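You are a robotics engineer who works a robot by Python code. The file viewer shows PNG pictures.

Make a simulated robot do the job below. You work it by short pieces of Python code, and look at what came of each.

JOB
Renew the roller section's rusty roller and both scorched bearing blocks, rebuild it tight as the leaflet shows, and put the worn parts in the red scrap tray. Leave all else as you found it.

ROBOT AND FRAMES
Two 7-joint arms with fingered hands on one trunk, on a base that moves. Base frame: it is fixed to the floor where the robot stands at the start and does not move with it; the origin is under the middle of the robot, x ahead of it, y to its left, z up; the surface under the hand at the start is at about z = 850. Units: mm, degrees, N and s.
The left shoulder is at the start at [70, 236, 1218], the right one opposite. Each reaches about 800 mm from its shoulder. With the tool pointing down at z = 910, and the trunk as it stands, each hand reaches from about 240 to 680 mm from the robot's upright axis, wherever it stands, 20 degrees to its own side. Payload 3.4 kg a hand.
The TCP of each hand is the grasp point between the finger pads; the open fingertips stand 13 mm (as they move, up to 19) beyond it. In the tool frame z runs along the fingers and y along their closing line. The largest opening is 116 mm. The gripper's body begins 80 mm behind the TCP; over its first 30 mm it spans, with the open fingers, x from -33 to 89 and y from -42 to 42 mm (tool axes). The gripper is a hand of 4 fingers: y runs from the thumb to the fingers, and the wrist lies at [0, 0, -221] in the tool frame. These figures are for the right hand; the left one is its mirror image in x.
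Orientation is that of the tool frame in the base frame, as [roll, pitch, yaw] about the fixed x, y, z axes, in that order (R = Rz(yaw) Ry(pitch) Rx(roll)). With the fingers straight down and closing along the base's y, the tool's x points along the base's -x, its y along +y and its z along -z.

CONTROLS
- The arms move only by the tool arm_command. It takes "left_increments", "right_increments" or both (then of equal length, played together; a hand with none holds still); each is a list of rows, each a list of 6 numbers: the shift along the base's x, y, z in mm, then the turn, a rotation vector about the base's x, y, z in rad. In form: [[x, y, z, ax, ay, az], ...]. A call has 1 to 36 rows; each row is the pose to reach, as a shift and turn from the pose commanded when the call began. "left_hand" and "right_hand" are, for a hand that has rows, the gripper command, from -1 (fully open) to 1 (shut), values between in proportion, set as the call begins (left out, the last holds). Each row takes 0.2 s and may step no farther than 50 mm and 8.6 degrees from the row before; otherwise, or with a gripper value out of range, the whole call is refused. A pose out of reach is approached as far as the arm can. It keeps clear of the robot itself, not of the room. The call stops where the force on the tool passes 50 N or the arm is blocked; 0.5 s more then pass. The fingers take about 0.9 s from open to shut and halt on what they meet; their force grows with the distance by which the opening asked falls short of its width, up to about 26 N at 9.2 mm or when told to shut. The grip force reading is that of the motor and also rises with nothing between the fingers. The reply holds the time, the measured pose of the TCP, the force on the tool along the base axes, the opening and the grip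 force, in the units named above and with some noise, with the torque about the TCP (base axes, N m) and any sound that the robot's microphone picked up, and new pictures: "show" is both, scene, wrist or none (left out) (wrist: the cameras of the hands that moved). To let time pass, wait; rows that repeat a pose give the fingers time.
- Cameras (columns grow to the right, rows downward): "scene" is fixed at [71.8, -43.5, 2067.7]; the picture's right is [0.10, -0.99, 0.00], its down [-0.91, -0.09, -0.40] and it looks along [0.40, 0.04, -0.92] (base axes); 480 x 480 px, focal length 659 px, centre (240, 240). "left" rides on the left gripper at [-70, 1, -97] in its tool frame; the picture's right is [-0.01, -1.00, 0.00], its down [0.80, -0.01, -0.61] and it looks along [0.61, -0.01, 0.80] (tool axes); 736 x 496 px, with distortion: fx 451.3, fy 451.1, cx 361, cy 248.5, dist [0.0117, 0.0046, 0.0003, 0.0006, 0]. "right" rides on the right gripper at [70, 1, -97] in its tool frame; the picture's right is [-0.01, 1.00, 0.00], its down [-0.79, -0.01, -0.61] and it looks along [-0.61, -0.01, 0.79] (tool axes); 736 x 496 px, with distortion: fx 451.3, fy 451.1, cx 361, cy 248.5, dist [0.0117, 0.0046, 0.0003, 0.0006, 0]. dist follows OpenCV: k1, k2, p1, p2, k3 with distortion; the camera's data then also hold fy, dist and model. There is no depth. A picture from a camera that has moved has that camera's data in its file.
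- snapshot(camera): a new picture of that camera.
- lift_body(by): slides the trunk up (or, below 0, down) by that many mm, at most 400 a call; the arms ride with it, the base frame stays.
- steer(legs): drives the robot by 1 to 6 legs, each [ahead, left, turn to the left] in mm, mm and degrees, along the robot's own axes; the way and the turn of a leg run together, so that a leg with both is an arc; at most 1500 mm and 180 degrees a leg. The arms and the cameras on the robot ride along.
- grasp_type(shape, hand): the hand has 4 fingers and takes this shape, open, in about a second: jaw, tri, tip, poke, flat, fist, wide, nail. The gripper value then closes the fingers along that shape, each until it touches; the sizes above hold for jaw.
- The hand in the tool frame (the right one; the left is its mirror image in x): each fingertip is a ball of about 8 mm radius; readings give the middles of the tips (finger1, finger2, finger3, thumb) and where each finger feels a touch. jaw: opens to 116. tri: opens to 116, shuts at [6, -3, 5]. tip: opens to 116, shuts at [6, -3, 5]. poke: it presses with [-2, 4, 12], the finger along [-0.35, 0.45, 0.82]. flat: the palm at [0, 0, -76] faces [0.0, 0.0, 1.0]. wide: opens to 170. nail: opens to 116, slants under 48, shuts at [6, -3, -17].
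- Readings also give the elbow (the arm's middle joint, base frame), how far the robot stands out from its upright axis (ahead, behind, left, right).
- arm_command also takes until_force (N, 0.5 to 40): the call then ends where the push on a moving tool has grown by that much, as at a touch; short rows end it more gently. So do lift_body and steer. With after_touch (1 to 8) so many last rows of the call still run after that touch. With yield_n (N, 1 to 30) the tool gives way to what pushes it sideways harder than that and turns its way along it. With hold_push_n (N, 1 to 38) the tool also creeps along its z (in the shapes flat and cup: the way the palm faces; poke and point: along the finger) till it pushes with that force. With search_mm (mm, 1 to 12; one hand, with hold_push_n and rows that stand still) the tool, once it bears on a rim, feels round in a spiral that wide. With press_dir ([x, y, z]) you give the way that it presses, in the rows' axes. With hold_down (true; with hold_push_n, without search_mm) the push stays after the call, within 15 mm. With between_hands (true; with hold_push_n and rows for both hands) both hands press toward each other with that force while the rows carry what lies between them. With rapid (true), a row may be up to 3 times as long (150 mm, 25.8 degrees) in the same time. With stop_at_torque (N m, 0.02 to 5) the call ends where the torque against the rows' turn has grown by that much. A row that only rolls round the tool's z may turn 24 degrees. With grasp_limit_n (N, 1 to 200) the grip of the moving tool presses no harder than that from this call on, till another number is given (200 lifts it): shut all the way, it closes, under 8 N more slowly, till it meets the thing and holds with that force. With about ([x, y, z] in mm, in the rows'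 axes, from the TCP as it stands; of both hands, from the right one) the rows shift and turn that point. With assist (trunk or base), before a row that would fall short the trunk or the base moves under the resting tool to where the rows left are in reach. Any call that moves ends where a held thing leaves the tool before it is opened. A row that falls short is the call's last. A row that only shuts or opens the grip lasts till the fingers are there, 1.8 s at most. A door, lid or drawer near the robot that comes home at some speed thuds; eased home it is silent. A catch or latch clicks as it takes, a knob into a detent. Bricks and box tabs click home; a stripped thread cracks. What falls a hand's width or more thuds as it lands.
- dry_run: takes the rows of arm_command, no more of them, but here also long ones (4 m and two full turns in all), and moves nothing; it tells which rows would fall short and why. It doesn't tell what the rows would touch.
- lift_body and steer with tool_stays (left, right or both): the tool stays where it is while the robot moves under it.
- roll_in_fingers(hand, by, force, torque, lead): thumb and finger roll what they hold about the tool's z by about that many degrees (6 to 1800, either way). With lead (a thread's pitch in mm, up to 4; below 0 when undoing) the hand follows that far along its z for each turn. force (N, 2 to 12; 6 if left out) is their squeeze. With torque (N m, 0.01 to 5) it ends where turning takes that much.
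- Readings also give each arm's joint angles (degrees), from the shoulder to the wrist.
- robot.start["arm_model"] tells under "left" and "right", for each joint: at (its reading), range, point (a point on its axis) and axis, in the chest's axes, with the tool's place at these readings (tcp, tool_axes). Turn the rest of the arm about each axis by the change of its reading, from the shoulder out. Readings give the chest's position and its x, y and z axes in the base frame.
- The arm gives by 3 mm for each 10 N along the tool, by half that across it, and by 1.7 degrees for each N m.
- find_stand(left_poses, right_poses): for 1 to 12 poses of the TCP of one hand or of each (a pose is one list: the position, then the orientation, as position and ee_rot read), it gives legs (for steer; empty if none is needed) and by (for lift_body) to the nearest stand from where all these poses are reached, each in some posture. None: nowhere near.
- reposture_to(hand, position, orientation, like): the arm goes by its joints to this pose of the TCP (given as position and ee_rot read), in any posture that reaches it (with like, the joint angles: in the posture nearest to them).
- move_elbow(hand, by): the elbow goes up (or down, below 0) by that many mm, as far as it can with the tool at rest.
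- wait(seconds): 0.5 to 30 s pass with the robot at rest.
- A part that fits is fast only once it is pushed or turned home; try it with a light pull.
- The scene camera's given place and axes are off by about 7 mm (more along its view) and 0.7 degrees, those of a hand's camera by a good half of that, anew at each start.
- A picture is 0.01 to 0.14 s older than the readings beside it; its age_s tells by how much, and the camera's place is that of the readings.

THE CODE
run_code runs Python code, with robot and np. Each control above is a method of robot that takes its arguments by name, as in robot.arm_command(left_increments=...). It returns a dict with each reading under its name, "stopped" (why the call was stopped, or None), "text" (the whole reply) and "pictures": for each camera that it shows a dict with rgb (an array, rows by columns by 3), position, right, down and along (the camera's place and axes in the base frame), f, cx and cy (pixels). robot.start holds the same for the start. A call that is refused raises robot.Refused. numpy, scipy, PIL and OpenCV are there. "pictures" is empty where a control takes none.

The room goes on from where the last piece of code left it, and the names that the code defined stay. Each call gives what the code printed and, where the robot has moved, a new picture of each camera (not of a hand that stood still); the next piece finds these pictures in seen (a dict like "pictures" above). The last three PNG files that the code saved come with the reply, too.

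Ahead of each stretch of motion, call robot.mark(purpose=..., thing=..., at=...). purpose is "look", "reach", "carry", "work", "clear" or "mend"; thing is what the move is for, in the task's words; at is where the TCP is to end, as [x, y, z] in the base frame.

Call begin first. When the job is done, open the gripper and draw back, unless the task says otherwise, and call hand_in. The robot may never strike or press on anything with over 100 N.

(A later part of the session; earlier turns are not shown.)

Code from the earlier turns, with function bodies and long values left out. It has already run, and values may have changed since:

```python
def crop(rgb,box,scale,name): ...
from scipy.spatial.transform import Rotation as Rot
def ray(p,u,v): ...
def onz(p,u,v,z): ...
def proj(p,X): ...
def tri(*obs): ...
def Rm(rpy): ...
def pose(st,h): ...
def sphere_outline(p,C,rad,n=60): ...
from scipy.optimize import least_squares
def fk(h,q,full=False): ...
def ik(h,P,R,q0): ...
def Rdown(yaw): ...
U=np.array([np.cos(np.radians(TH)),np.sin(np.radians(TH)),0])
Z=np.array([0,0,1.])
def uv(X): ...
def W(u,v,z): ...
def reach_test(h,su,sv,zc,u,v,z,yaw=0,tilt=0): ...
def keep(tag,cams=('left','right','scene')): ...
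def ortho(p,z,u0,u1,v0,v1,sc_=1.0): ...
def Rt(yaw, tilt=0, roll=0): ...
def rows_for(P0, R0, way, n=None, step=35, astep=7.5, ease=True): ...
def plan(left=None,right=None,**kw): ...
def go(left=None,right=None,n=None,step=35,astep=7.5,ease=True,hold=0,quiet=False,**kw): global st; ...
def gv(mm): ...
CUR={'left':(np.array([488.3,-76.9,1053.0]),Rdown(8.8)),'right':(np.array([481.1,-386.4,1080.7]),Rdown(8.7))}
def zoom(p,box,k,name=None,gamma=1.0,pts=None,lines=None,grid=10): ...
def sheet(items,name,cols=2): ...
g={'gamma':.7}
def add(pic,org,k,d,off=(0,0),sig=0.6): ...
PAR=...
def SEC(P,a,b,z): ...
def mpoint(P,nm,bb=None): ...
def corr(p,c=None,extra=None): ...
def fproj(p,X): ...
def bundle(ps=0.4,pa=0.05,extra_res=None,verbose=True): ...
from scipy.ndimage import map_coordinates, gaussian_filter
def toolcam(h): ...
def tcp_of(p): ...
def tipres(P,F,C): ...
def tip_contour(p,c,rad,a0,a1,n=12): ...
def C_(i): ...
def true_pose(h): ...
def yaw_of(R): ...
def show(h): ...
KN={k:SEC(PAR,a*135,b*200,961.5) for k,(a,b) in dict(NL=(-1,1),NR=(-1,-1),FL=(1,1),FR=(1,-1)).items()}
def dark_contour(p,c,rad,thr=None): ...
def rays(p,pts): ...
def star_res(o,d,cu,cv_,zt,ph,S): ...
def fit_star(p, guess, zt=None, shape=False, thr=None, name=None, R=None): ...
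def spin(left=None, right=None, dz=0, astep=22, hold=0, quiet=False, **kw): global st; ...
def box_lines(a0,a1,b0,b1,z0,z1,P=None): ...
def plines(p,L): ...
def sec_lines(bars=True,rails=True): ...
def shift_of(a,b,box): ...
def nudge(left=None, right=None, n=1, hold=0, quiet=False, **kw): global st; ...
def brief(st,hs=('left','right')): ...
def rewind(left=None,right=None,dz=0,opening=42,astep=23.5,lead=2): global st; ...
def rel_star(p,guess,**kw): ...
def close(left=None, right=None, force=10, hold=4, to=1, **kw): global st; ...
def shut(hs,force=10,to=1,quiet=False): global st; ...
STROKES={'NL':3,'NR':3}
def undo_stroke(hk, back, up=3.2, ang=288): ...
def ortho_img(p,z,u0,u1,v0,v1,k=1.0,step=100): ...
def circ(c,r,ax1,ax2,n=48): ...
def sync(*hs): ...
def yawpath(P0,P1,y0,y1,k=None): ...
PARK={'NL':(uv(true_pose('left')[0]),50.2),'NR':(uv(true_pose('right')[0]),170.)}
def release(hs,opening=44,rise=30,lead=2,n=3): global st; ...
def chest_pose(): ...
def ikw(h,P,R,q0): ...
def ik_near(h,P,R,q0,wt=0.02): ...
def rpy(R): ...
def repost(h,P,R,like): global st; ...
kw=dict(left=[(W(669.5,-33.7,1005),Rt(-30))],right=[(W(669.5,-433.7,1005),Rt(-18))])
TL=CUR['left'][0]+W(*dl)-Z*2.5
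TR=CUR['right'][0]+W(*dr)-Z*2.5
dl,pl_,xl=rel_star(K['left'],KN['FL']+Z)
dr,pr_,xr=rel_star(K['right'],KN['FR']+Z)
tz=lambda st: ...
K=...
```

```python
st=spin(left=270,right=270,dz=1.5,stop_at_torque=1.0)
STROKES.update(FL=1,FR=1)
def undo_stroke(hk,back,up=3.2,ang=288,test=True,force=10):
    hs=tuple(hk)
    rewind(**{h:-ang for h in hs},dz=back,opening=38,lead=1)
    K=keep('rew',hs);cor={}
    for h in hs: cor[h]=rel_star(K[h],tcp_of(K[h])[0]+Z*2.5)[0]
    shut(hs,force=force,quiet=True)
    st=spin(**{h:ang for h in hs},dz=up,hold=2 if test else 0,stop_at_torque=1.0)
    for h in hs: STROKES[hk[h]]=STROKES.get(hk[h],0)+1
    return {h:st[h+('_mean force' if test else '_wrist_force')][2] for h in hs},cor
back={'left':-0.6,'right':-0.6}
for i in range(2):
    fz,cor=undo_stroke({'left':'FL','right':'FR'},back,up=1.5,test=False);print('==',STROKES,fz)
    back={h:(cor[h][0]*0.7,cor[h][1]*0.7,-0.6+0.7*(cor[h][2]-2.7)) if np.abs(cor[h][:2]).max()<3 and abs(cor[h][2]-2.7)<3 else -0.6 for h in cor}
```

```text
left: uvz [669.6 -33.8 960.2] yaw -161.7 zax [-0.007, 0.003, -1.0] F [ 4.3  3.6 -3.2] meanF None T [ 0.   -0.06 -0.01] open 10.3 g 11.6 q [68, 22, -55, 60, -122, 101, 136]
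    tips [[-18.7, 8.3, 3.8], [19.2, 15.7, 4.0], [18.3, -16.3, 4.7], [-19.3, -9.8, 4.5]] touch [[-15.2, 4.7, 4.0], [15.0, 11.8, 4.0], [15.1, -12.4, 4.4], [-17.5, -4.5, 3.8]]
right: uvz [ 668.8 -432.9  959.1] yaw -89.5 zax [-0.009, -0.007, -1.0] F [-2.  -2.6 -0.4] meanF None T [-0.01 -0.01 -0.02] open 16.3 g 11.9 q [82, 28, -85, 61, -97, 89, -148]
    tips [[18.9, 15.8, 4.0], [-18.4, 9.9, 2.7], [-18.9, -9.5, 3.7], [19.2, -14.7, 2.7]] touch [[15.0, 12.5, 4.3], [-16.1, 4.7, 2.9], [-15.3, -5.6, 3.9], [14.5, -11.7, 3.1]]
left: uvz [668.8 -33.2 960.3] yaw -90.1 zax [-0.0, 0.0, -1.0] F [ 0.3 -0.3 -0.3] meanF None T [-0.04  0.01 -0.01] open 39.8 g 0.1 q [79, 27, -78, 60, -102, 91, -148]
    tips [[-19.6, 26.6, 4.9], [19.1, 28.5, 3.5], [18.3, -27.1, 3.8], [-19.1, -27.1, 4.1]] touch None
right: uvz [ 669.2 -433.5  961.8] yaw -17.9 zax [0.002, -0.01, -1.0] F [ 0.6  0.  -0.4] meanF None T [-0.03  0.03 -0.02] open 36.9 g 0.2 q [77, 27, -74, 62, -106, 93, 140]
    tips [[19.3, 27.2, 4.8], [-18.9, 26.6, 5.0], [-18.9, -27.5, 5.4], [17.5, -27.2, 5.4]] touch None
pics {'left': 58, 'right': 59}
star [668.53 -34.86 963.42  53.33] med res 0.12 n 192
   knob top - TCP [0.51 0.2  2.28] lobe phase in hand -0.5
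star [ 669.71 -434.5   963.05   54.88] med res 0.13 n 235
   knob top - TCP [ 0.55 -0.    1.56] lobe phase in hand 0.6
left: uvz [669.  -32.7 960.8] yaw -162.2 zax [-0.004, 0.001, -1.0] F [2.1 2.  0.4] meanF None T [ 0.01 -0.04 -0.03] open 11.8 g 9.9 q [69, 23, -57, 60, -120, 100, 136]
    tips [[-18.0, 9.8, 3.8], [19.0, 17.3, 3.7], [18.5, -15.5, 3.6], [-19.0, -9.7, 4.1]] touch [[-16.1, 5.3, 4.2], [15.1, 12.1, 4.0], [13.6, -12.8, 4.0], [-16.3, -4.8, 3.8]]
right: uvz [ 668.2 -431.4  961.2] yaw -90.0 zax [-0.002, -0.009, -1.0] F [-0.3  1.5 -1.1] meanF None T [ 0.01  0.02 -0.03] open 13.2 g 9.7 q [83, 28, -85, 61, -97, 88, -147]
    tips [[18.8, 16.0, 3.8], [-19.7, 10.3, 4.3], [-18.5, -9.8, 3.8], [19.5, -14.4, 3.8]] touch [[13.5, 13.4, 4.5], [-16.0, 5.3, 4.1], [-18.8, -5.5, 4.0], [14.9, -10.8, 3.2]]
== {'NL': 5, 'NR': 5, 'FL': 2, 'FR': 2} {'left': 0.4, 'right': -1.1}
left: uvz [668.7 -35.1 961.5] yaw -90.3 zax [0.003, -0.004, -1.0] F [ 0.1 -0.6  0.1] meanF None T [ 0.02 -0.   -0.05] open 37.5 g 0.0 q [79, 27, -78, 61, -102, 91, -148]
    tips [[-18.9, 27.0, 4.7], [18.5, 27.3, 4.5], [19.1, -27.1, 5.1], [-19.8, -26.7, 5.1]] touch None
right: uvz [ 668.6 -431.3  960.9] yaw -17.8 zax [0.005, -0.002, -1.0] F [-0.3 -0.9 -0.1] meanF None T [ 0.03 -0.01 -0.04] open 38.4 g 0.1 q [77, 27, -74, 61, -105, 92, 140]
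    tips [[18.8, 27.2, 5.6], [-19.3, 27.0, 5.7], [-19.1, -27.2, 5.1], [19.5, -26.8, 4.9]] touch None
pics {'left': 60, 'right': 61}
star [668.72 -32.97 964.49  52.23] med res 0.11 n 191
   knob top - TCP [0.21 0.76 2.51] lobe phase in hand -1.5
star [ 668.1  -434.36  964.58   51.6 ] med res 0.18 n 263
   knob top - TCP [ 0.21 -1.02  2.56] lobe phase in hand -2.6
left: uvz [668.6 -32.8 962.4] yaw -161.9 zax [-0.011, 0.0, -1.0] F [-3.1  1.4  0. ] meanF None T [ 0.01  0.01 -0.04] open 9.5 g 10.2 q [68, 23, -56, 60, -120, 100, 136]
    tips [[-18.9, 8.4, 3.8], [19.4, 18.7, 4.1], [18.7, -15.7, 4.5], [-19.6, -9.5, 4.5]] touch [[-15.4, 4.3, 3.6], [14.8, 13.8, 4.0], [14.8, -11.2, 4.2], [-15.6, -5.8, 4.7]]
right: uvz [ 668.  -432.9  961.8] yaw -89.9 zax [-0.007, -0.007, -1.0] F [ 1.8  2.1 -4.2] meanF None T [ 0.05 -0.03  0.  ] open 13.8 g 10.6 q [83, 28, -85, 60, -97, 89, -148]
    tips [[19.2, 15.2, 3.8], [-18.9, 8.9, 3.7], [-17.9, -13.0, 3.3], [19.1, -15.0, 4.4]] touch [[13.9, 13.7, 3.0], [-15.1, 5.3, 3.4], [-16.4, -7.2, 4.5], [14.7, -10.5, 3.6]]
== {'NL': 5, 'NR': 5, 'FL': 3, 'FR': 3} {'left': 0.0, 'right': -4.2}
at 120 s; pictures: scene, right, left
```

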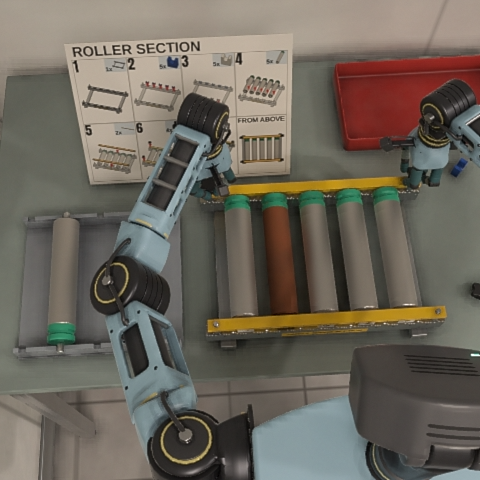

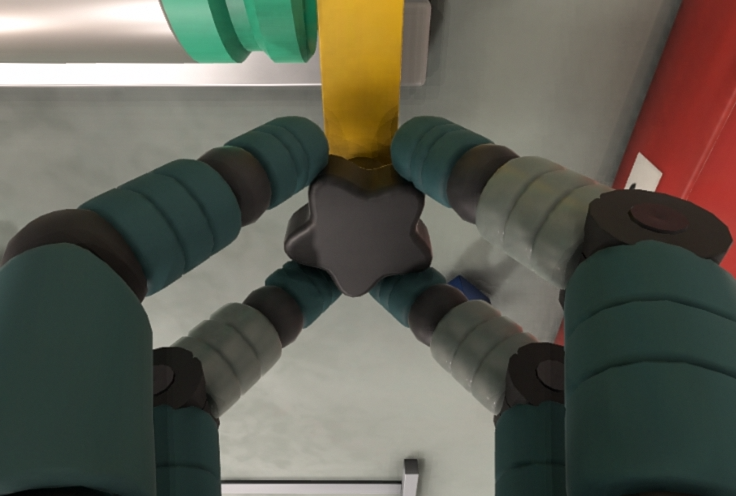

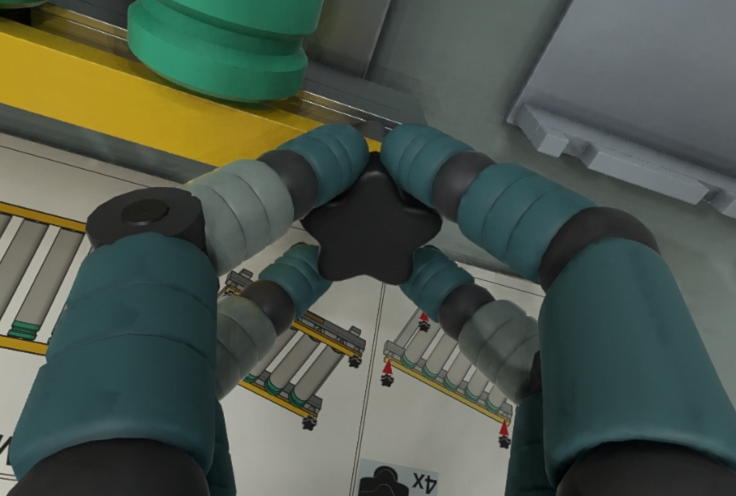

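```python
fz,cor=undo_stroke({'left':'FL','right':'FR'},{'left':-0.5,'right':-0.6},up=3.0);print('==',STROKES,fz)
if max(fz.values())<-1.2:
    fz,cor=undo_stroke({'left':'FL','right':'FR'},{h:-2.0+0.7*float(np.clip(cor[h][2]-2.7,-2,2)) for h in cor},up=3.0);print('==',STROKES,fz)
```

```text
left: uvz [667.7 -35.1 962.1] yaw -90.1 zax [-0.002, 0.0, -1.0] F [ 0.3  0.4 -0.5] meanF None T [ 0.01 -0.    0.02] open 38.3 g 0.1 q [79, 27, -79, 61, -101, 91, -148]
    tips [[-19.2, 27.1, 4.9], [18.5, 27.3, 4.3], [18.6, -26.8, 5.1], [-18.9, -27.1, 5.7]] touch None
right: uvz [ 668.2 -433.9  962.2] yaw -18.1 zax [0.003, -0.008, -1.0] F [0.1 0.1 1.1] meanF None T [-0.05 -0.   -0.01] open 37.5 g 0.0 q [77, 27, -75, 61, -105, 92, 140]
    tips [[19.4, 26.5, 4.2], [-19.4, 27.5, 4.6], [-19.3, -26.7, 4.4], [18.9, -26.6, 5.1]] touch None
pics {'left': 62, 'right': 63}
star [668.8  -32.59 965.27  50.02] med res 0.11 n 200
   knob top - TCP [0.9  1.04 2.54] lobe phase in hand -3.8
star [ 670.52 -433.43  966.43   46.85] med res 0.14 n 259
   knob top - TCP [0.28 0.26 2.78] lobe phase in hand -7.0
left: uvz [666.6 -34.3 964. ] yaw -161.9 zax [-0.008, 0.007, -1.0] F [-3.6  1.6 -4.4] meanF [-3.1  1.4 -4.3] T [ 0.04 -0.08 -0.05] open 9.2 g 10.4 q [69, 23, -58, 60, -119, 100, 137]
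    tips [[-18.9, 9.3, 4.6], [19.5, 18.4, 4.3], [19.3, -15.9, 3.6], [-18.6, -9.3, 3.9]] touch [[-16.1, 4.1, 3.7], [15.6, 13.1, 3.4], [16.3, -11.1, 4.1], [-17.1, -3.8, 3.6]]
right: uvz [ 668.  -432.6  963.4] yaw -89.8 zax [-0.009, -0.011, -1.0] F [-3.3 -0.9 -4.9] meanF [-2.9 -0.8 -4.8] T [ 0.03  0.02 -0.04] open 13.0 g 9.9 q [83, 28, -85, 60, -97, 88, -148]
    tips [[19.1, 16.3, 3.1], [-18.9, 9.4, 4.0], [-19.1, -11.5, 3.4], [19.1, -14.5, 4.1]] touch [[15.2, 11.8, 3.9], [-16.0, 4.3, 3.3], [-15.3, -7.1, 3.7], [14.7, -10.8, 4.3]]
== {'NL': 5, 'NR': 5, 'FL': 4, 'FR': 4} {'left': -4.27, 'right': -4.85}
left: uvz [668.9 -34.  962.6] yaw -89.9 zax [0.003, -0.002, -1.0] F [-0.2  0.5  0.6] meanF None T [-0.01  0.02  0.01] open 38.0 g 0.1 q [80, 28, -79, 61, -101, 90, -148]
    tips [[-19.0, 27.6, 6.2], [19.1, 27.8, 5.5], [19.3, -26.7, 5.0], [-18.2, -26.7, 5.3]] touch None
right: uvz [ 668.3 -432.7  963.1] yaw -17.9 zax [0.006, -0.011, -1.0] F [-0.1 -0.7  0.6] meanF None T [-0.01  0.02  0.01] open 38.5 g 0.0 q [77, 27, -75, 61, -105, 92, 140]
    tips [[19.2, 27.1, 4.4], [-19.2, 27.1, 4.3], [-19.5, -26.7, 5.2], [18.3, -26.6, 4.9]] touch None
pics {'left': 64, 'right': 65}
star [669.69 -32.7  966.09  49.44] med res 0.11 n 200
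   knob top - TCP [0.85 0.47 2.7 ] lobe phase in hand -4.5
star [ 670.4  -433.57  967.29   46.74] med res 0.14 n 244
   knob top - TCP [-0.07 -0.02  3.09] lobe phase in hand -7.2
left: uvz [668.5 -33.8 962.9] yaw -161.6 zax [-0.006, 0.002, -1.0] F [ 0.5  3.7 -3.2] meanF [ 0.4  4.6 -2.9] T [ 0.01 -0.02 -0.02] open 10.0 g 10.0 q [70, 24, -59, 60, -117, 99, 138]
    tips [[-19.1, 9.1, 4.3], [18.3, 17.1, 4.2], [19.0, -14.8, 3.9], [-19.2, -10.2, 3.9]] touch [[-15.2, 4.9, 3.4], [15.5, 13.3, 3.8], [14.8, -11.9, 4.1], [-14.9, -7.6, 4.0]]
right: uvz [ 668.1 -432.6  962.4] yaw -89.7 zax [-0.009, -0.014, -1.0] F [-4.  -2.  -3.6] meanF [-4.3 -2.4 -3.5] T [-0.02  0.05 -0.03] open 12.7 g 10.5 q [83, 28, -85, 61, -97, 89, -147]
    tips [[18.7, 15.7, 3.6], [-18.8, 7.5, 4.6], [-19.2, -12.4, 4.4], [18.8, -14.1, 3.9]] touch [[13.7, 12.9, 4.2], [-14.5, 3.5, 4.5], [-16.3, -7.0, 5.3], [16.6, -9.2, 4.3]]
== {'NL': 5, 'NR': 5, 'FL': 5, 'FR': 5} {'left': -2.87, 'right': -3.5}
at 141 s; pictures: scene
```

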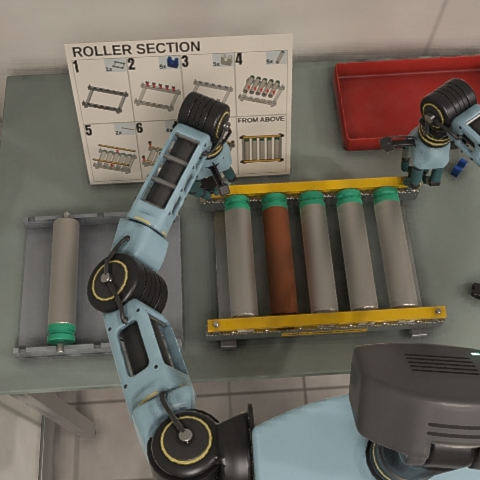

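```python
st=spin(left=24,right=20,dz=0.3,hold=2,astep=12)
```

```text
left: uvz [667.9 -33.9 967.1] yaw -138.2 zax [-0.002, 0.0, -1.0] F [ 0.7 -0.1  1. ] meanF [ 0.2  1.3 -0.2] T [ 0.01 -0.02  0.01] open 10.3 g 6.9 q [69, 23, -57, 60, -119, 100, 161]
    tips [[-19.0, 10.1, 3.4], [18.8, 16.9, 4.3], [19.0, -14.8, 3.9], [-19.2, -10.2, 3.9]] touch [[-15.0, 4.4, 3.4], [14.9, 12.4, 4.6], [14.7, -11.0, 4.2], [-14.4, -5.4, 4.1]]
right: uvz [ 668.3 -433.4  965.3] yaw -69.9 zax [-0.004, -0.009, -1.0] F [-0.2 -0.8  0.3] meanF [-1.4 -0.7 -0.5] T [-0.01  0.01  0.02] open 12.6 g 6.6 q [83, 28, -86, 60, -96, 88, -167]
    tips [[18.7, 15.7, 3.6], [-19.3, 7.8, 4.9], [-19.2, -12.4, 4.4], [18.9, -15.5, 4.4]] touch [[14.4, 13.7, 4.1], [-15.5, 3.6, 5.1], [-17.5, -6.6, 4.8], [14.5, -10.1, 3.9]]
at 143 s; pictures: scene, right, left
```

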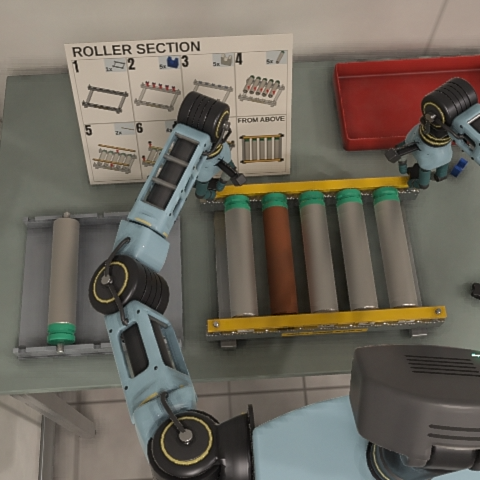

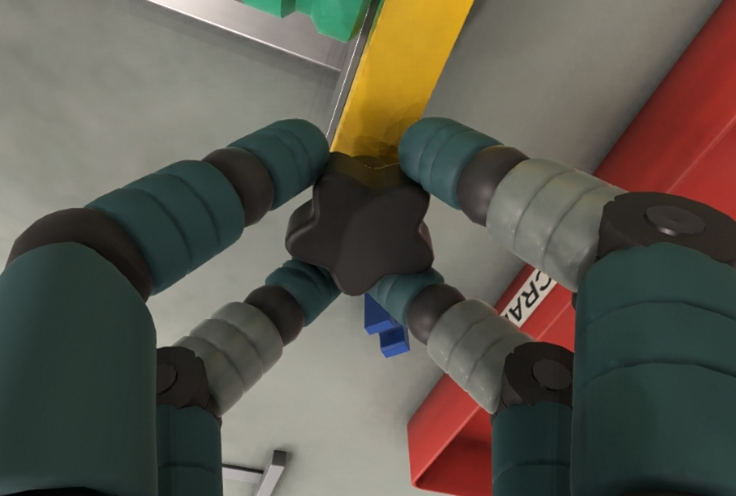

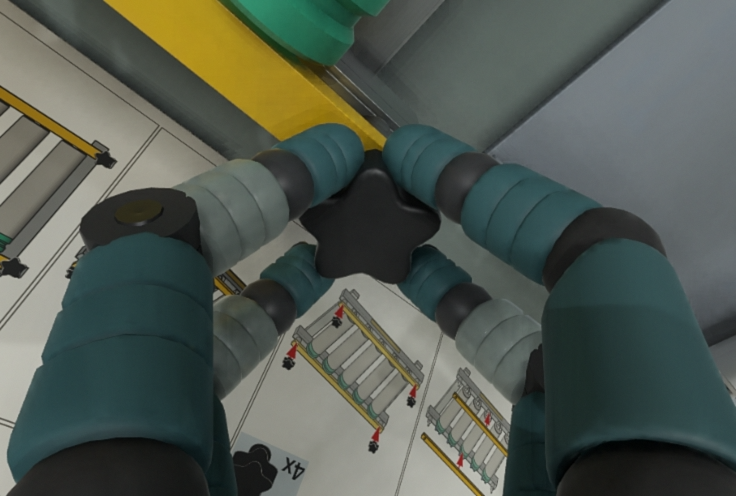

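```python
robot.mark(purpose='carry',thing='far star knobs',at=list(W(570,-540,874)))
st=nudge(left=(0,0,24),right=(0,0,24),n=4,until_force=5)
K=keep('offF',('left','right'))
sync('left','right')
kw=dict(left=[(W(640,30,995),Rt(205)),(W(575,120,960),Rt(170)),(W(570,120,888),Rt(150))],right=[(W(640,-490,995),Rt(270)),(W(575,-540,960),Rt(230)),(W(570,-540,880),Rt(200))])
print(robot.dry_run(**plan(**kw))['text'][:100])
if not st.get('stopped'):
    st=go(**kw)
    for h in ('right','left'):
        st=nudge(**{h:(0,0,-14)},n=7,until_force=1.5)
    PARK['FL']=(uv(true_pose('left')[0]),150.);PARK['FR']=(uv(true_pose('right')[0]),200.)
    print(PARK)
```

```text
left: uvz [669.1 -34.5 991.3] yaw -138.2 zax [-0.002, 0.0, -1.0] F [-0.1  0.2  0.6] meanF None T [-0.04 -0.   -0.01] open 10.3 g 6.7 q [71, 23, -56, 61, -118, 103, 161]
    tips [[-19.0, 10.1, 3.4], [18.8, 16.9, 4.3], [19.0, -14.8, 3.9], [-19.2, -10.2, 3.9]] touch [[-15.3, 5.1, 4.3], [15.4, 13.2, 5.5], [13.9, -10.7, 3.9], [-15.4, -6.1, 4.5]]
right: uvz [ 668.7 -433.3  989.6] yaw -69.9 zax [-0.003, -0.008, -1.0] F [ 0.5 -0.2  0.8] meanF None T [0.05 0.01 0.04] open 13.8 g 6.9 q [85, 28, -85, 61, -96, 91, -167]
    tips [[19.0, 17.6, 4.0], [-19.3, 7.8, 4.9], [-19.2, -12.4, 4.4], [18.9, -15.5, 4.4]] touch [[14.2, 13.9, 3.7], [-15.1, 3.8, 4.2], [-16.7, -6.4, 5.4], [14.7, -9.4, 4.0]]
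pics {'left': 66, 'right': 67}
every row is in reach
left fingertips at the last pose, as now bent (base frame): [[524.0, 201.0, 88
left: uvz [569.3 120.9 886.9] yaw 150.3 zax [-0.003, -0.002, -1.0] F [-0.2 -0.4 -0.6] meanF None T [ 0.    0.02 -0.02] open 10.7 g 6.8 q [50, 57, -56, 86, -110, 88, 84]
    tips [[-19.0, 10.1, 3.4], [19.0, 16.6, 3.3], [19.0, -14.8, 3.9], [-18.9, -11.6, 4.4]] touch [[-15.2, 5.4, 3.3], [15.0, 12.3, 4.4], [14.7, -10.5, 4.4], [-14.9, -6.1, 4.5]]
right: uvz [ 569.1 -539.3  880.7] yaw -159.8 zax [-0.0, -0.004, -1.0] F [ 0.3  0.5 -0.3] meanF None T [-0.01  0.03 -0.05] open 13.6 g 6.6 q [70, 56, -85, 90, -102, 78, -76]
    tips [[19.0, 16.3, 2.8], [-19.3, 7.8, 4.9], [-19.7, -11.6, 4.7], [18.9, -15.5, 4.4]] touch [[13.9, 14.2, 2.5], [-15.4, 4.3, 3.3], [-16.8, -5.0, 3.8], [15.1, -10.0, 3.7]]
STOPPED: stopped in row 6 (right hand): the force on the tool changed by as much as was asked; the commanded pose now lies on the row's line, as far along as the tool got
right: uvz [ 569.4 -539.4  872.7] yaw -159.8 zax [0.001, -0.003, -1.0] F [ 0.7  0.3 -0.7] meanF None T [-0.02 -0.04 -0.02] open 13.7 g 6.7 q [69, 56, -85, 89, -102, 77, -76]
    tips [[19.0, 16.3, 2.8], [-19.3, 7.8, 4.9], [-19.0, -11.5, 5.1], [18.9, -15.5, 4.4]] touch [[13.7, 12.5, 2.7], [-15.0, 4.1, 3.2], [-16.7, -6.5, 4.7], [15.6, -9.8, 3.0]]
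   stopped in row 6 (right hand) : the force on the tool changed by as much as was asked; the commanded pose now lies on the row's line, as far along as the tool got
STOPPED: stopped in row 6 (left hand): the force on the tool changed by as much as was asked; the commanded pose now lies on the row's line, as far along as the tool got
left: uvz [570.6 121.  878.8] yaw 150.3 zax [-0.001, -0.002, -1.0] F [0.2 0.1 0.6] meanF None T [-0.03  0.    0.02] open 10.2 g 7.8 q [50, 56, -57, 85, -111, 86, 84]
    tips [[-19.0, 10.1, 3.4], [19.1, 17.3, 4.8], [19.0, -14.8, 3.9], [-18.2, -11.0, 3.5]] touch [[-16.0, 4.9, 4.5], [14.8, 12.6, 4.5], [14.5, -11.0, 4.2], [-14.6, -6.0, 4.0]]
   stopped in row 6 (left hand) : the force on the tool changed by as much as was asked; the commanded pose now lies on the row's line, as far along as the tool got
{'NL': (array([469.85, 121.41, 882.19]), 50.2), 'NR': (array([ 455. , -545.5,  875. ]), 170.0), 'FL': (array([569.85, 122.72, 879.33]), 150.0), 'FR': (array([ 569.22, -540.49,  874.44]), 200.0)}
at 151 s; pictures: scene, right, left
```

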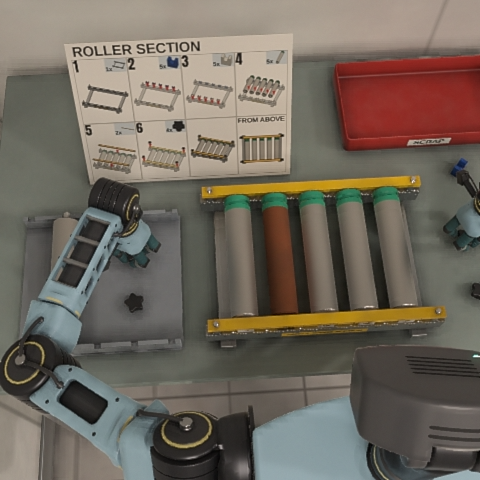

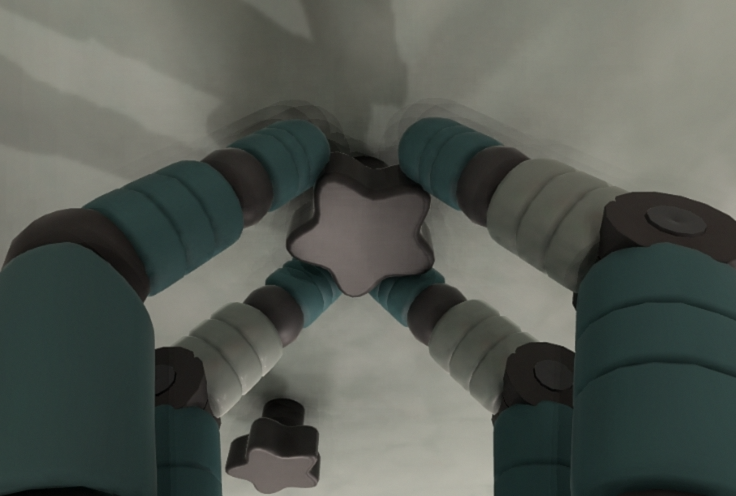

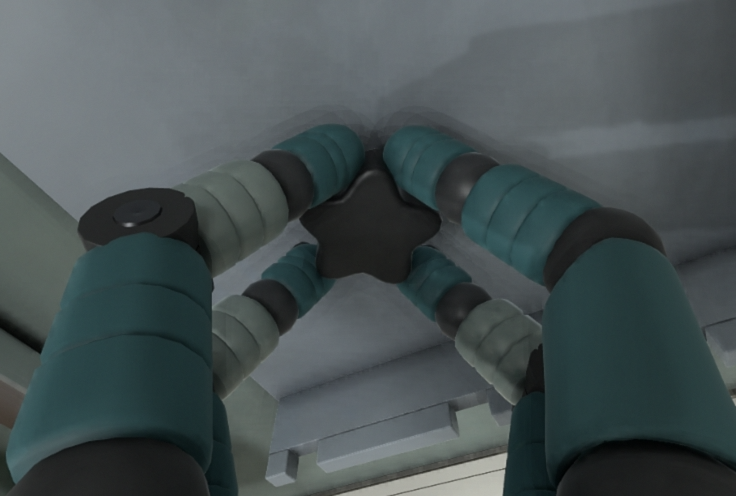

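```python
robot.mark(purpose='clear',thing='far star knobs',at=list(W(570,-540,910)))
st=shut(('left','right'),force=2)
st=release(('left','right'),opening=42,rise=40)
K=keep('relF',('left','right'))
sheet([(K['left'],(260,40,480,260),3,g),(K['right'],(260,40,480,260),3,g)],'a.png')
for h,k in (('left','FL'),('right','FR')):
    p=corr(K[h]);print(k,fproj(p,W(*PARK[k][0])+Z*2.5))
def snap(p,L,half=5,n=25,fr=(0.05,0.95),mask=None):
    # strongest edge near the projected 3D segment L; returns pixel points
    g_=gaussian_filter(p['rgb'].astype(float),(0.7,0.7,0));out=[]
    A_,B_=L;ss=np.arange(-half,half+.01,.25)
    for t in np.linspace(*fr,n):
        X=A_+(B_-A_)*t
        if (X-p['position'])@p['along']<30: continue
        q=fproj(p,[X,X+(B_-A_)*1e-3]);d=q[1]-q[0];d/=np.linalg.norm(d);nn=np.array([d[1],-d[0]]);q=q[0]
        if not(half+2<q[0]<733-half and half+2<q[1]<493-half): continue
        col=np.stack([map_coordinates(g_[...,k],[q[1]+ss*nn[1],q[0]+ss*nn[0]],order=1) for k in range(3)],1)
        gr=np.linalg.norm(np.gradient(col,axis=0),axis=1);j=np.argmax(gr)
        if gr[j]<1.5 or j<3 or j>len(ss)-4: continue
        jj=np.arange(max(0,j-4),min(len(ss),j+5));w_=gr[jj]**2
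        out.append(q+nn*(ss[jj]*w_).sum()/w_.sum())
    return np.array(out).reshape(-1,2)
def cyl_sil(p,A_,B_,R):
    ax=(B_-A_)/np.linalg.norm(B_-A_);d=p['position']-A_;d=d-ax*(d@ax);D=np.linalg.norm(d);e=d/D;f_=np.cross(ax,e)
    return [(A_+o_,B_+o_) for o_ in (e*R*R/D+sg*f_*R*np.sqrt(1-(R/D)**2) for sg in (1,-1))]
def ray_axis_dist(p,pts,A_,B_):
    d=rays(p,pts);n=np.cross(d,B_-A_);n/=np.linalg.norm(n,axis=1,keepdims=True);return np.abs(n@(A_-p['position']))
RO=[]
for i,bs in ((4,(-150,-75)),(1,(-150,-75,0,75)),(3,(150,75,0)),(7,(-150,)),(48,(150,)),(40,(150,)),(43,(-150,)),(41,(-150,))):
    p=C_(i)
    for b in bs:
        A_,B_=SEC(PAR,-110,b,920),SEC(PAR,90,b,920)
        for k,L in enumerate(cyl_sil(p,A_,B_,25)):
            pts=snap(p,L,half=7)
            if len(pts)>6:
                dd=ray_axis_dist(p,pts,A_,B_);print(i,b,k,len(pts),np.percentile(dd,[25,50,75]).round(1),'normal',uv(L[0]-A_).round(0))
```

```text
left: uvz [571.1 120.7 879.4] yaw 150.3 zax [-0.001, -0.002, -1.0] F [-0.3 -0.1  1.4] meanF [-0.1 -0.1  0.5] T [-0.03 -0.01  0.01] open 11.5 g 2.5 q [50, 56, -57, 85, -111, 86, 84]
    tips [[-19.7, 10.9, 2.8], [18.7, 17.9, 3.7], [19.3, -15.5, 3.5], [-19.0, -11.4, 4.0]] touch [[-14.8, 5.4, 4.4], [13.3, 13.8, 4.1], [13.4, -12.3, 4.7], [-15.9, -6.7, 3.6]]
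right: uvz [ 569.2 -539.5  873. ] yaw -159.8 zax [0.002, -0.005, -1.0] F [-0.9  0.   0.3] meanF [-0.1 -0.1  0.4] T [-0.04  0.02  0.04] open 12.4 g 1.7 q [69, 56, -85, 89, -102, 77, -76]
    tips [[18.0, 17.6, 3.4], [-19.0, 9.6, 4.4], [-18.9, -11.8, 4.7], [18.0, -16.5, 5.6]] touch [[13.7, 14.9, 4.0], [-14.0, 6.2, 5.4], [-15.9, -5.6, 4.8], [13.6, -10.5, 4.8]]
left: uvz [571.3 122.3 919.4] yaw 150.4 zax [-0.0, -0.004, -1.0] F [ 0.8 -0.2  0.2] meanF None T [-0.02  0.04  0.03] open 42.0 g 0.1 q [52, 58, -55, 88, -109, 91, 84]
    tips [[-19.3, 29.2, 5.4], [19.3, 28.3, 5.0], [18.8, -29.0, 4.8], [-19.1, -28.4, 4.9]] touch None
right: uvz [ 568.6 -539.4  910.6] yaw -159.8 zax [0.003, -0.004, -1.0] F [ 0.1 -0.9 -0.1] meanF None T [ 0.01  0.01 -0.02] open 42.1 g 0.0 q [72, 58, -83, 93, -100, 82, -75]
    tips [[19.1, 29.6, 4.5], [-19.1, 28.4, 4.9], [-18.8, -29.4, 5.0], [17.9, -29.3, 5.9]] touch None
pics {'left': 68, 'right': 69}
FL [[366.06 157.39]]
FR [[361.81 165.95]]
4 -150 0 25 [23.1 23.2 23.2] normal [ -0. -25.  -4.]
4 -150 1 25 [26.6 26.6 26.6] normal [ 0. 23.  9.]
4 -75 0 25 [24.9 24.9 25. ] normal [ -0. -23. -11.]
4 -75 1 13 [24.2 24.9 25. ] normal [ 0. 20. 14.]
1 -150 0 14 [20.3 21.3 22.1] normal [ -0. -21.  13.]
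1 -150 1 25 [28.1 28.1 28.1] normal [ 0. 23. -9.]
1 -75 0 25 [23.4 23.5 23.6] normal [ -0. -24.   7.]
1 -75 1 25 [26.4 26.4 26.5] normal [ 0. 25. -2.]
1 0 0 25 [25.3 25.4 25.5] normal [ -0. -25.  -0.]
1 0 1 8 [20.3 24.6 24.8] normal [ 0. 24.  5.]
1 75 0 23 [26.5 26.7 26.7] normal [ -0. -24.  -7.]
1 75 1 18 [22.8 23.3 26.8] normal [ 0. 22. 11.]
3 150 0 9 [27.8 27.9 28. ] normal [ -0. -25.  -4.]
3 150 1 9 [22.1 24.7 24.7] normal [ 0. 23.  9.]
3 75 0 10 [25.7 25.8 25.8] normal [ -0. -25.   4.]
3 75 1 9 [23.7 23.8 23.9] normal [ 0. 25.  1.]
3 0 0 10 [24.  24.  24.1] normal [ -0. -22.  11.]
3 0 1 10 [25.7 25.8 25.8] normal [ 0. 24. -7.]
7 -150 0 16 [21.2 21.7 22.3] normal [ -0. -25.  -3.]
7 -150 1 13 [28.4 28.4 28.5] normal [ 0. 23.  9.]
40 150 0 8 [22.9 25.7 26.4] normal [ -0. -23.  10.]
40 150 1 13 [23.2 23.3 23.4] normal [ 0. 25. -5.]
41 -150 0 24 [22.3 22.3 22.5] normal [ -0. -22. -11.]
41 -150 1 19 [27.4 27.4 27.4] normal [ 0. 19. 16.]
at 155 s; pictures: scene, right, left, a.png
```

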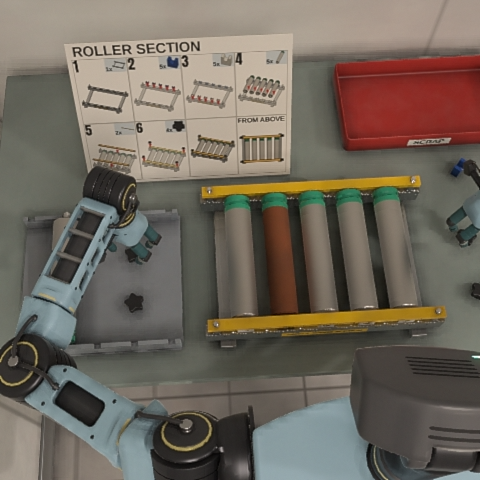

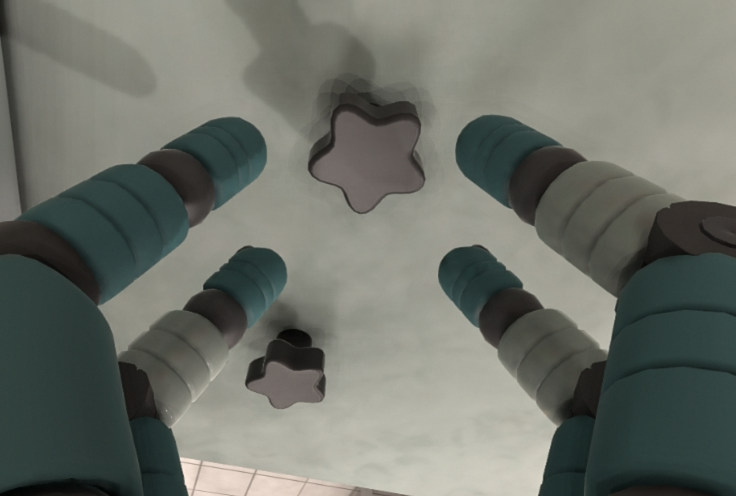

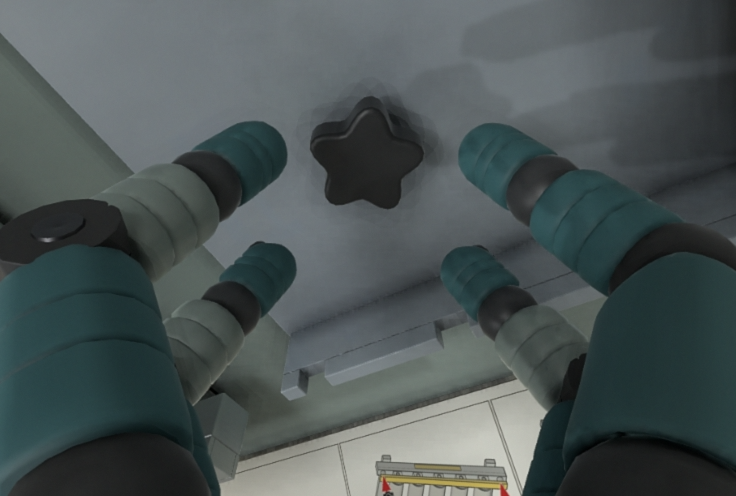

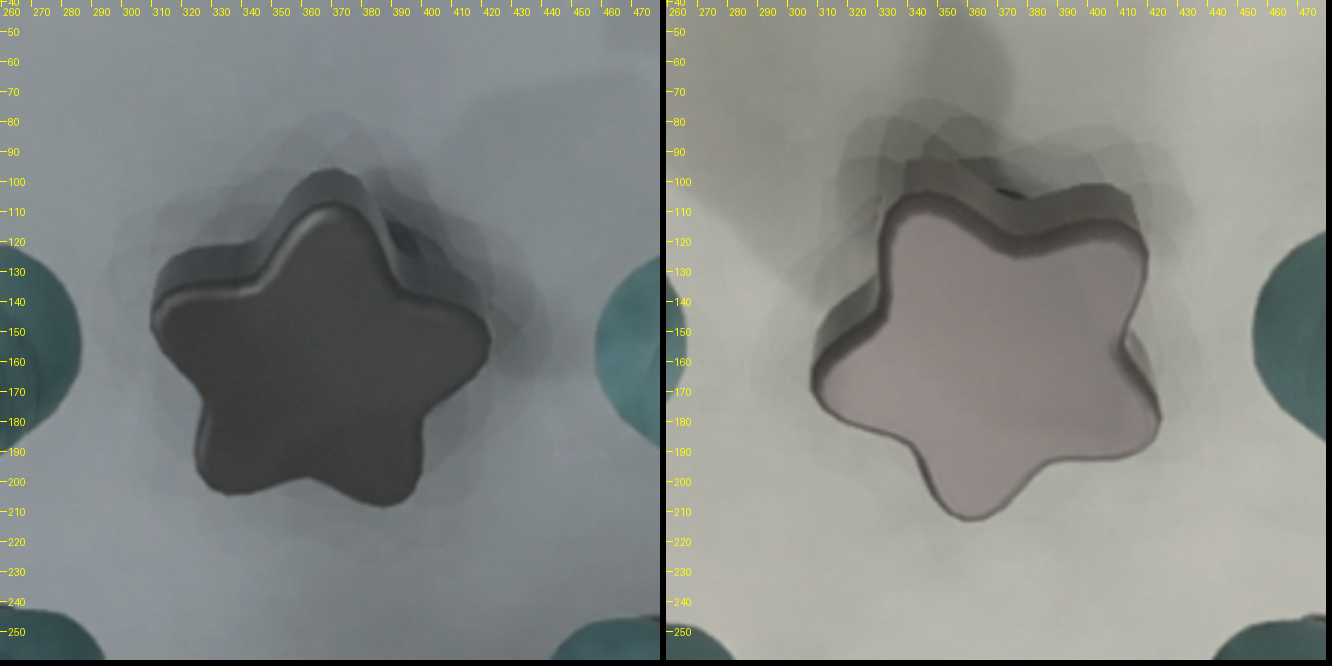

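```python
RO=[]
for i,bs in ((4,(-2,-1)),(1,(-2,-1,0,1)),(3,(2,1,0)),(7,(-2,)),(40,(2,)),(41,(-2,)),(29,(2,)),(45,(2,1))):
    p=C_(i)
    for b in bs:
        A_,B_=SEC(PAR,-110,b*73.6,920),SEC(PAR,90,b*73.6,920)
        for k,L in enumerate(cyl_sil(p,A_,B_,25)):
            pts=snap(p,L,half=4)
            if len(pts)>6: RO.append((p,b,pts))
def f(x): return np.concatenate([ray_axis_dist(p,pts,SEC(PAR,-110,x[0]+b*x[1],x[2]),SEC(PAR,90,x[0]+b*x[1],x[2]))-x[3] for p,b,pts in RO])
o=least_squares(f,[0,73.6,920,25],loss='cauchy',f_scale=.4);print(o.x,np.median(np.abs(o.fun)))
sync('left','right')
robot.mark(purpose='reach',thing='near yellow bar',at=list(W(399.5,-233.5,957)))
kw=dict(left=[(W(550,100,975),Rt(140)),(W(400,-17,990),Rt(90))],right=[(W(560,-520,985),Rt(200)),(W(480,-380,1010),Rt(160)),(W(400,-233.5,1000),Rt(90))])
print(robot.dry_run(**plan(**kw))['text'][:300])
```

```text
[ -0.06  73.74 918.11  25.11] 0.1924629143526264
every row is in reach
left fingertips at the last pose, as now bent (base frame): [[366.0, 55.0, 984.0], [371.0, 18.0, 984.0], [429.0, 26.0, 984.0], [423.0, 64.0, 984.0]]
right fingertips at the last pose, as now bent (base frame): [[404.0, -195.0, 997.0], [399.0, -157.0, 996.0], [457.0, -149.0, 996
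at 155 s; pictures: scene
```

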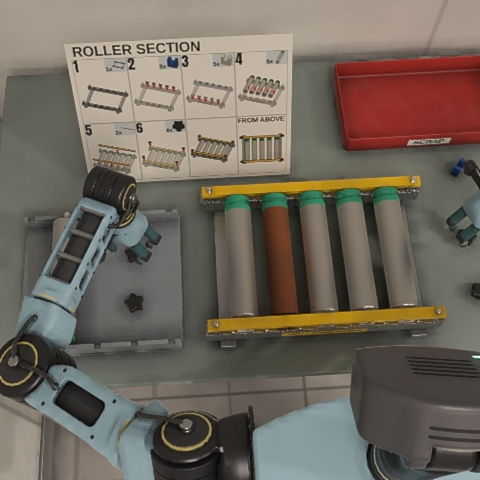

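```python
PITCH=73.75;ZAX=918.1
st=go(**kw,left_hand=gv(36),right_hand=gv(38))
K=keep('hoverBarN')
for h,nm in (('left','a.png'),('right','b.png')):
    p=corr(K[h]);zoom(p,(200,0,540,496),2,nm,gamma=.7,lines=plines(p,sec_lines(rails=False)),grid=20)
```

```text
left: uvz [397.7 -18.8 988.6] yaw 90.2 zax [0.002, -0.005, -1.0] F [0.9 0.3 0.3] meanF None T [ 0.01  0.03 -0.02] open 34.4 g 0.0 q [52, 67, -55, 139, -100, 100, 67]
    tips [[-19.2, 25.9, 5.4], [18.4, 26.4, 4.5], [18.9, -25.7, 4.5], [-17.6, -25.8, 4.3]] touch None
right: uvz [ 401.3 -235.1 1001.2] yaw 90.2 zax [0.0, -0.003, -1.0] F [ 1.  -1.6 -0.1] meanF None T [0.02 0.01 0.01] open 38.6 g 0.1 q [78, 20, -82, 118, -98, 99, 96]
    tips [[18.5, 27.0, 4.0], [-19.3, 26.9, 3.6], [-20.0, -26.8, 3.7], [18.3, -26.4, 4.9]] touch None
pics {'left': 70, 'right': 71, 'scene': 72}
at 160 s; pictures: scene, right, left, a.png, b.png
```

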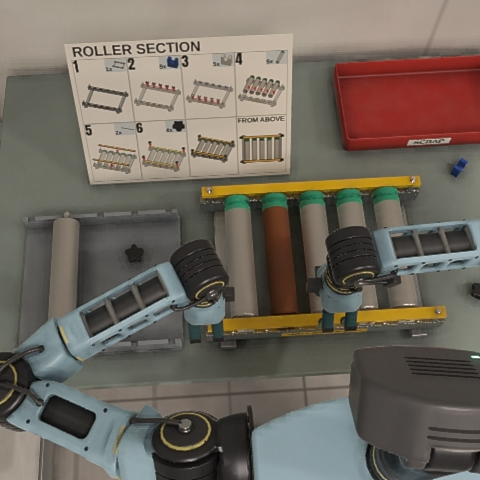

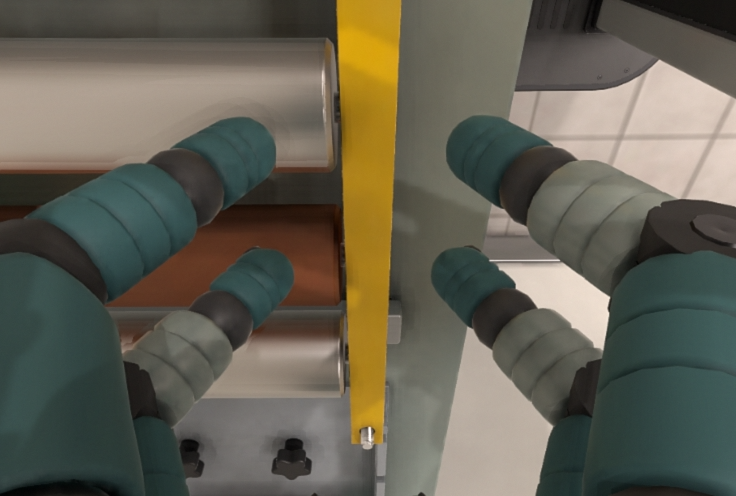

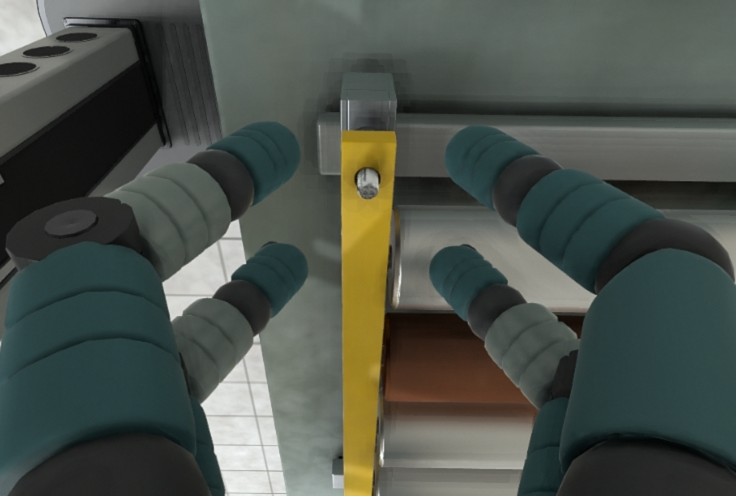

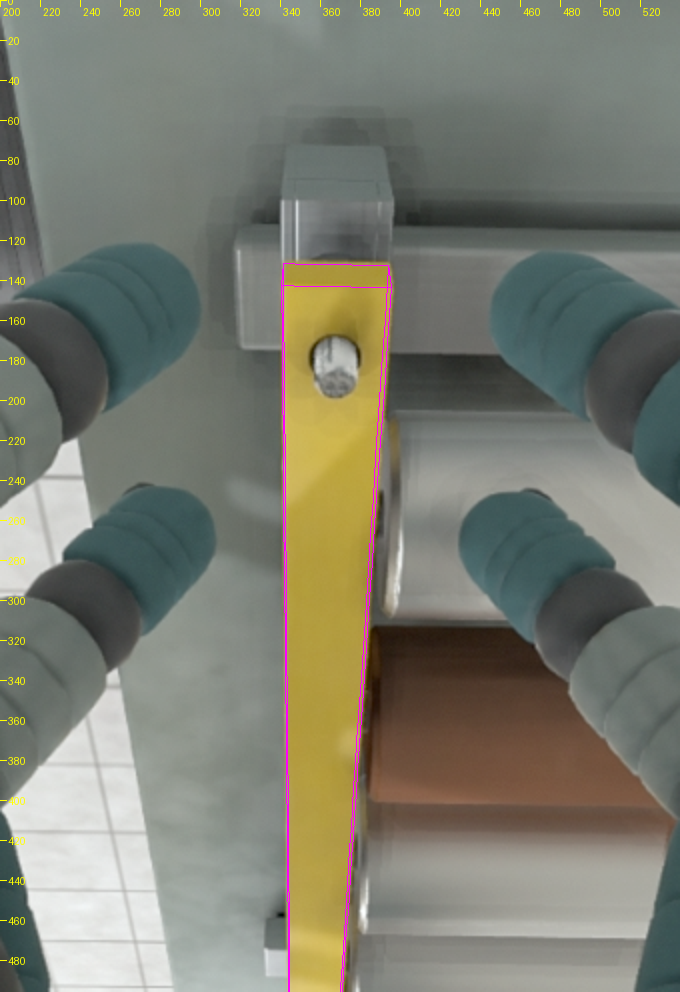

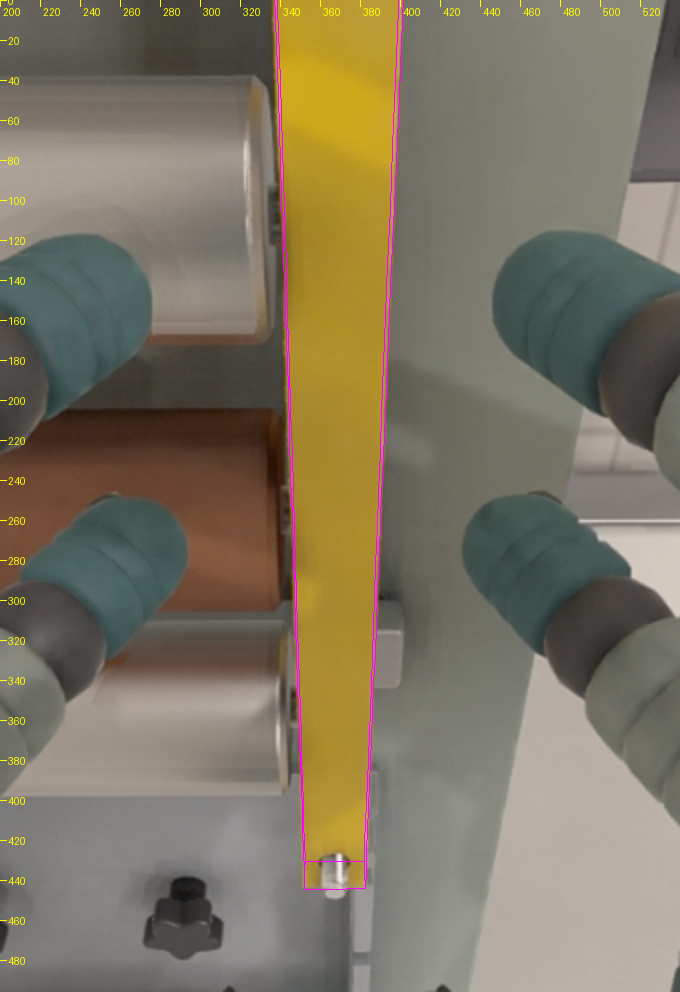

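```python
for h in ('left','right'): CUR[h]=tcp_of(K[h])
def rot_about(P,R,piv,axis,deg):
    Q=Rot.from_rotvec(axis*np.radians(deg)).as_matrix();return piv+Q@(P-piv),Q@R
def bar_poses(sa,ang=5):
    piv=SEC(PAR,sa*135,-208,927.5)
    PL=SEC(PAR,sa*135,214.5,937.3);PR=SEC(PAR,sa*135,0,938.3)
    return piv,(PL,Rt(90)),rot_about(PR,Rt(90),piv,U,ang)
piv,pl0,pr1=bar_poses(-1)
print(uv(pl0[0]),uv(pr1[0]))
st=go(left=[pl0],right=[pr1],step=16)
K=keep('atBarN',('left','right'))
for h in ('left','right'): show(h)
ims=[]
for h,nm in (('left','a.png'),('right','b.png')):
    p=corr(K[h]);zoom(p,(200,0,540,496),2,nm,gamma=.7,lines=plines(p,sec_lines(rails=False)),grid=20)
```

```text
[399.56 -19.   937.3 ] [ 399.4  -235.23  956.39]
left: uvz [398.9 -18.8 937.9] yaw 89.6 zax [-0.002, 0.004, -1.0] F [0.3 0.5 0.5] meanF None T [-0.01 -0.03  0.01] open 34.4 g 0.0 q [46, 66, -60, 137, -110, 94, 65]
    tips [[-19.2, 25.9, 5.4], [18.4, 26.4, 4.5], [18.9, -25.7, 4.5], [-17.6, -25.8, 4.3]] touch None
right: uvz [ 398.5 -234.7  954.2] yaw 89.8 zax [0.002, 0.087, -0.996] F [-0.2  0.3  0.7] meanF None T [0.03 0.01 0.01] open 38.6 g 0.1 q [72, 25, -86, 120, -106, 90, 94]
    tips [[18.5, 27.0, 4.0], [-19.3, 26.9, 3.6], [-20.0, -26.8, 3.7], [18.3, -26.4, 4.9]] touch None
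pics {'left': 73, 'right': 74}
left true [398.46 -18.68 937.58] yaw 89.60 [-0.0036, 0.0045, -1.0] cmd [399.56 -19.   937.3 ]
right true [ 398.85 -235.16  954.24] yaw 89.85 [-0.0008, 0.0881, -0.9961] cmd [ 399.4  -235.23  956.39]
at 162 s; pictures: scene, right, left, a.png, b.png
```

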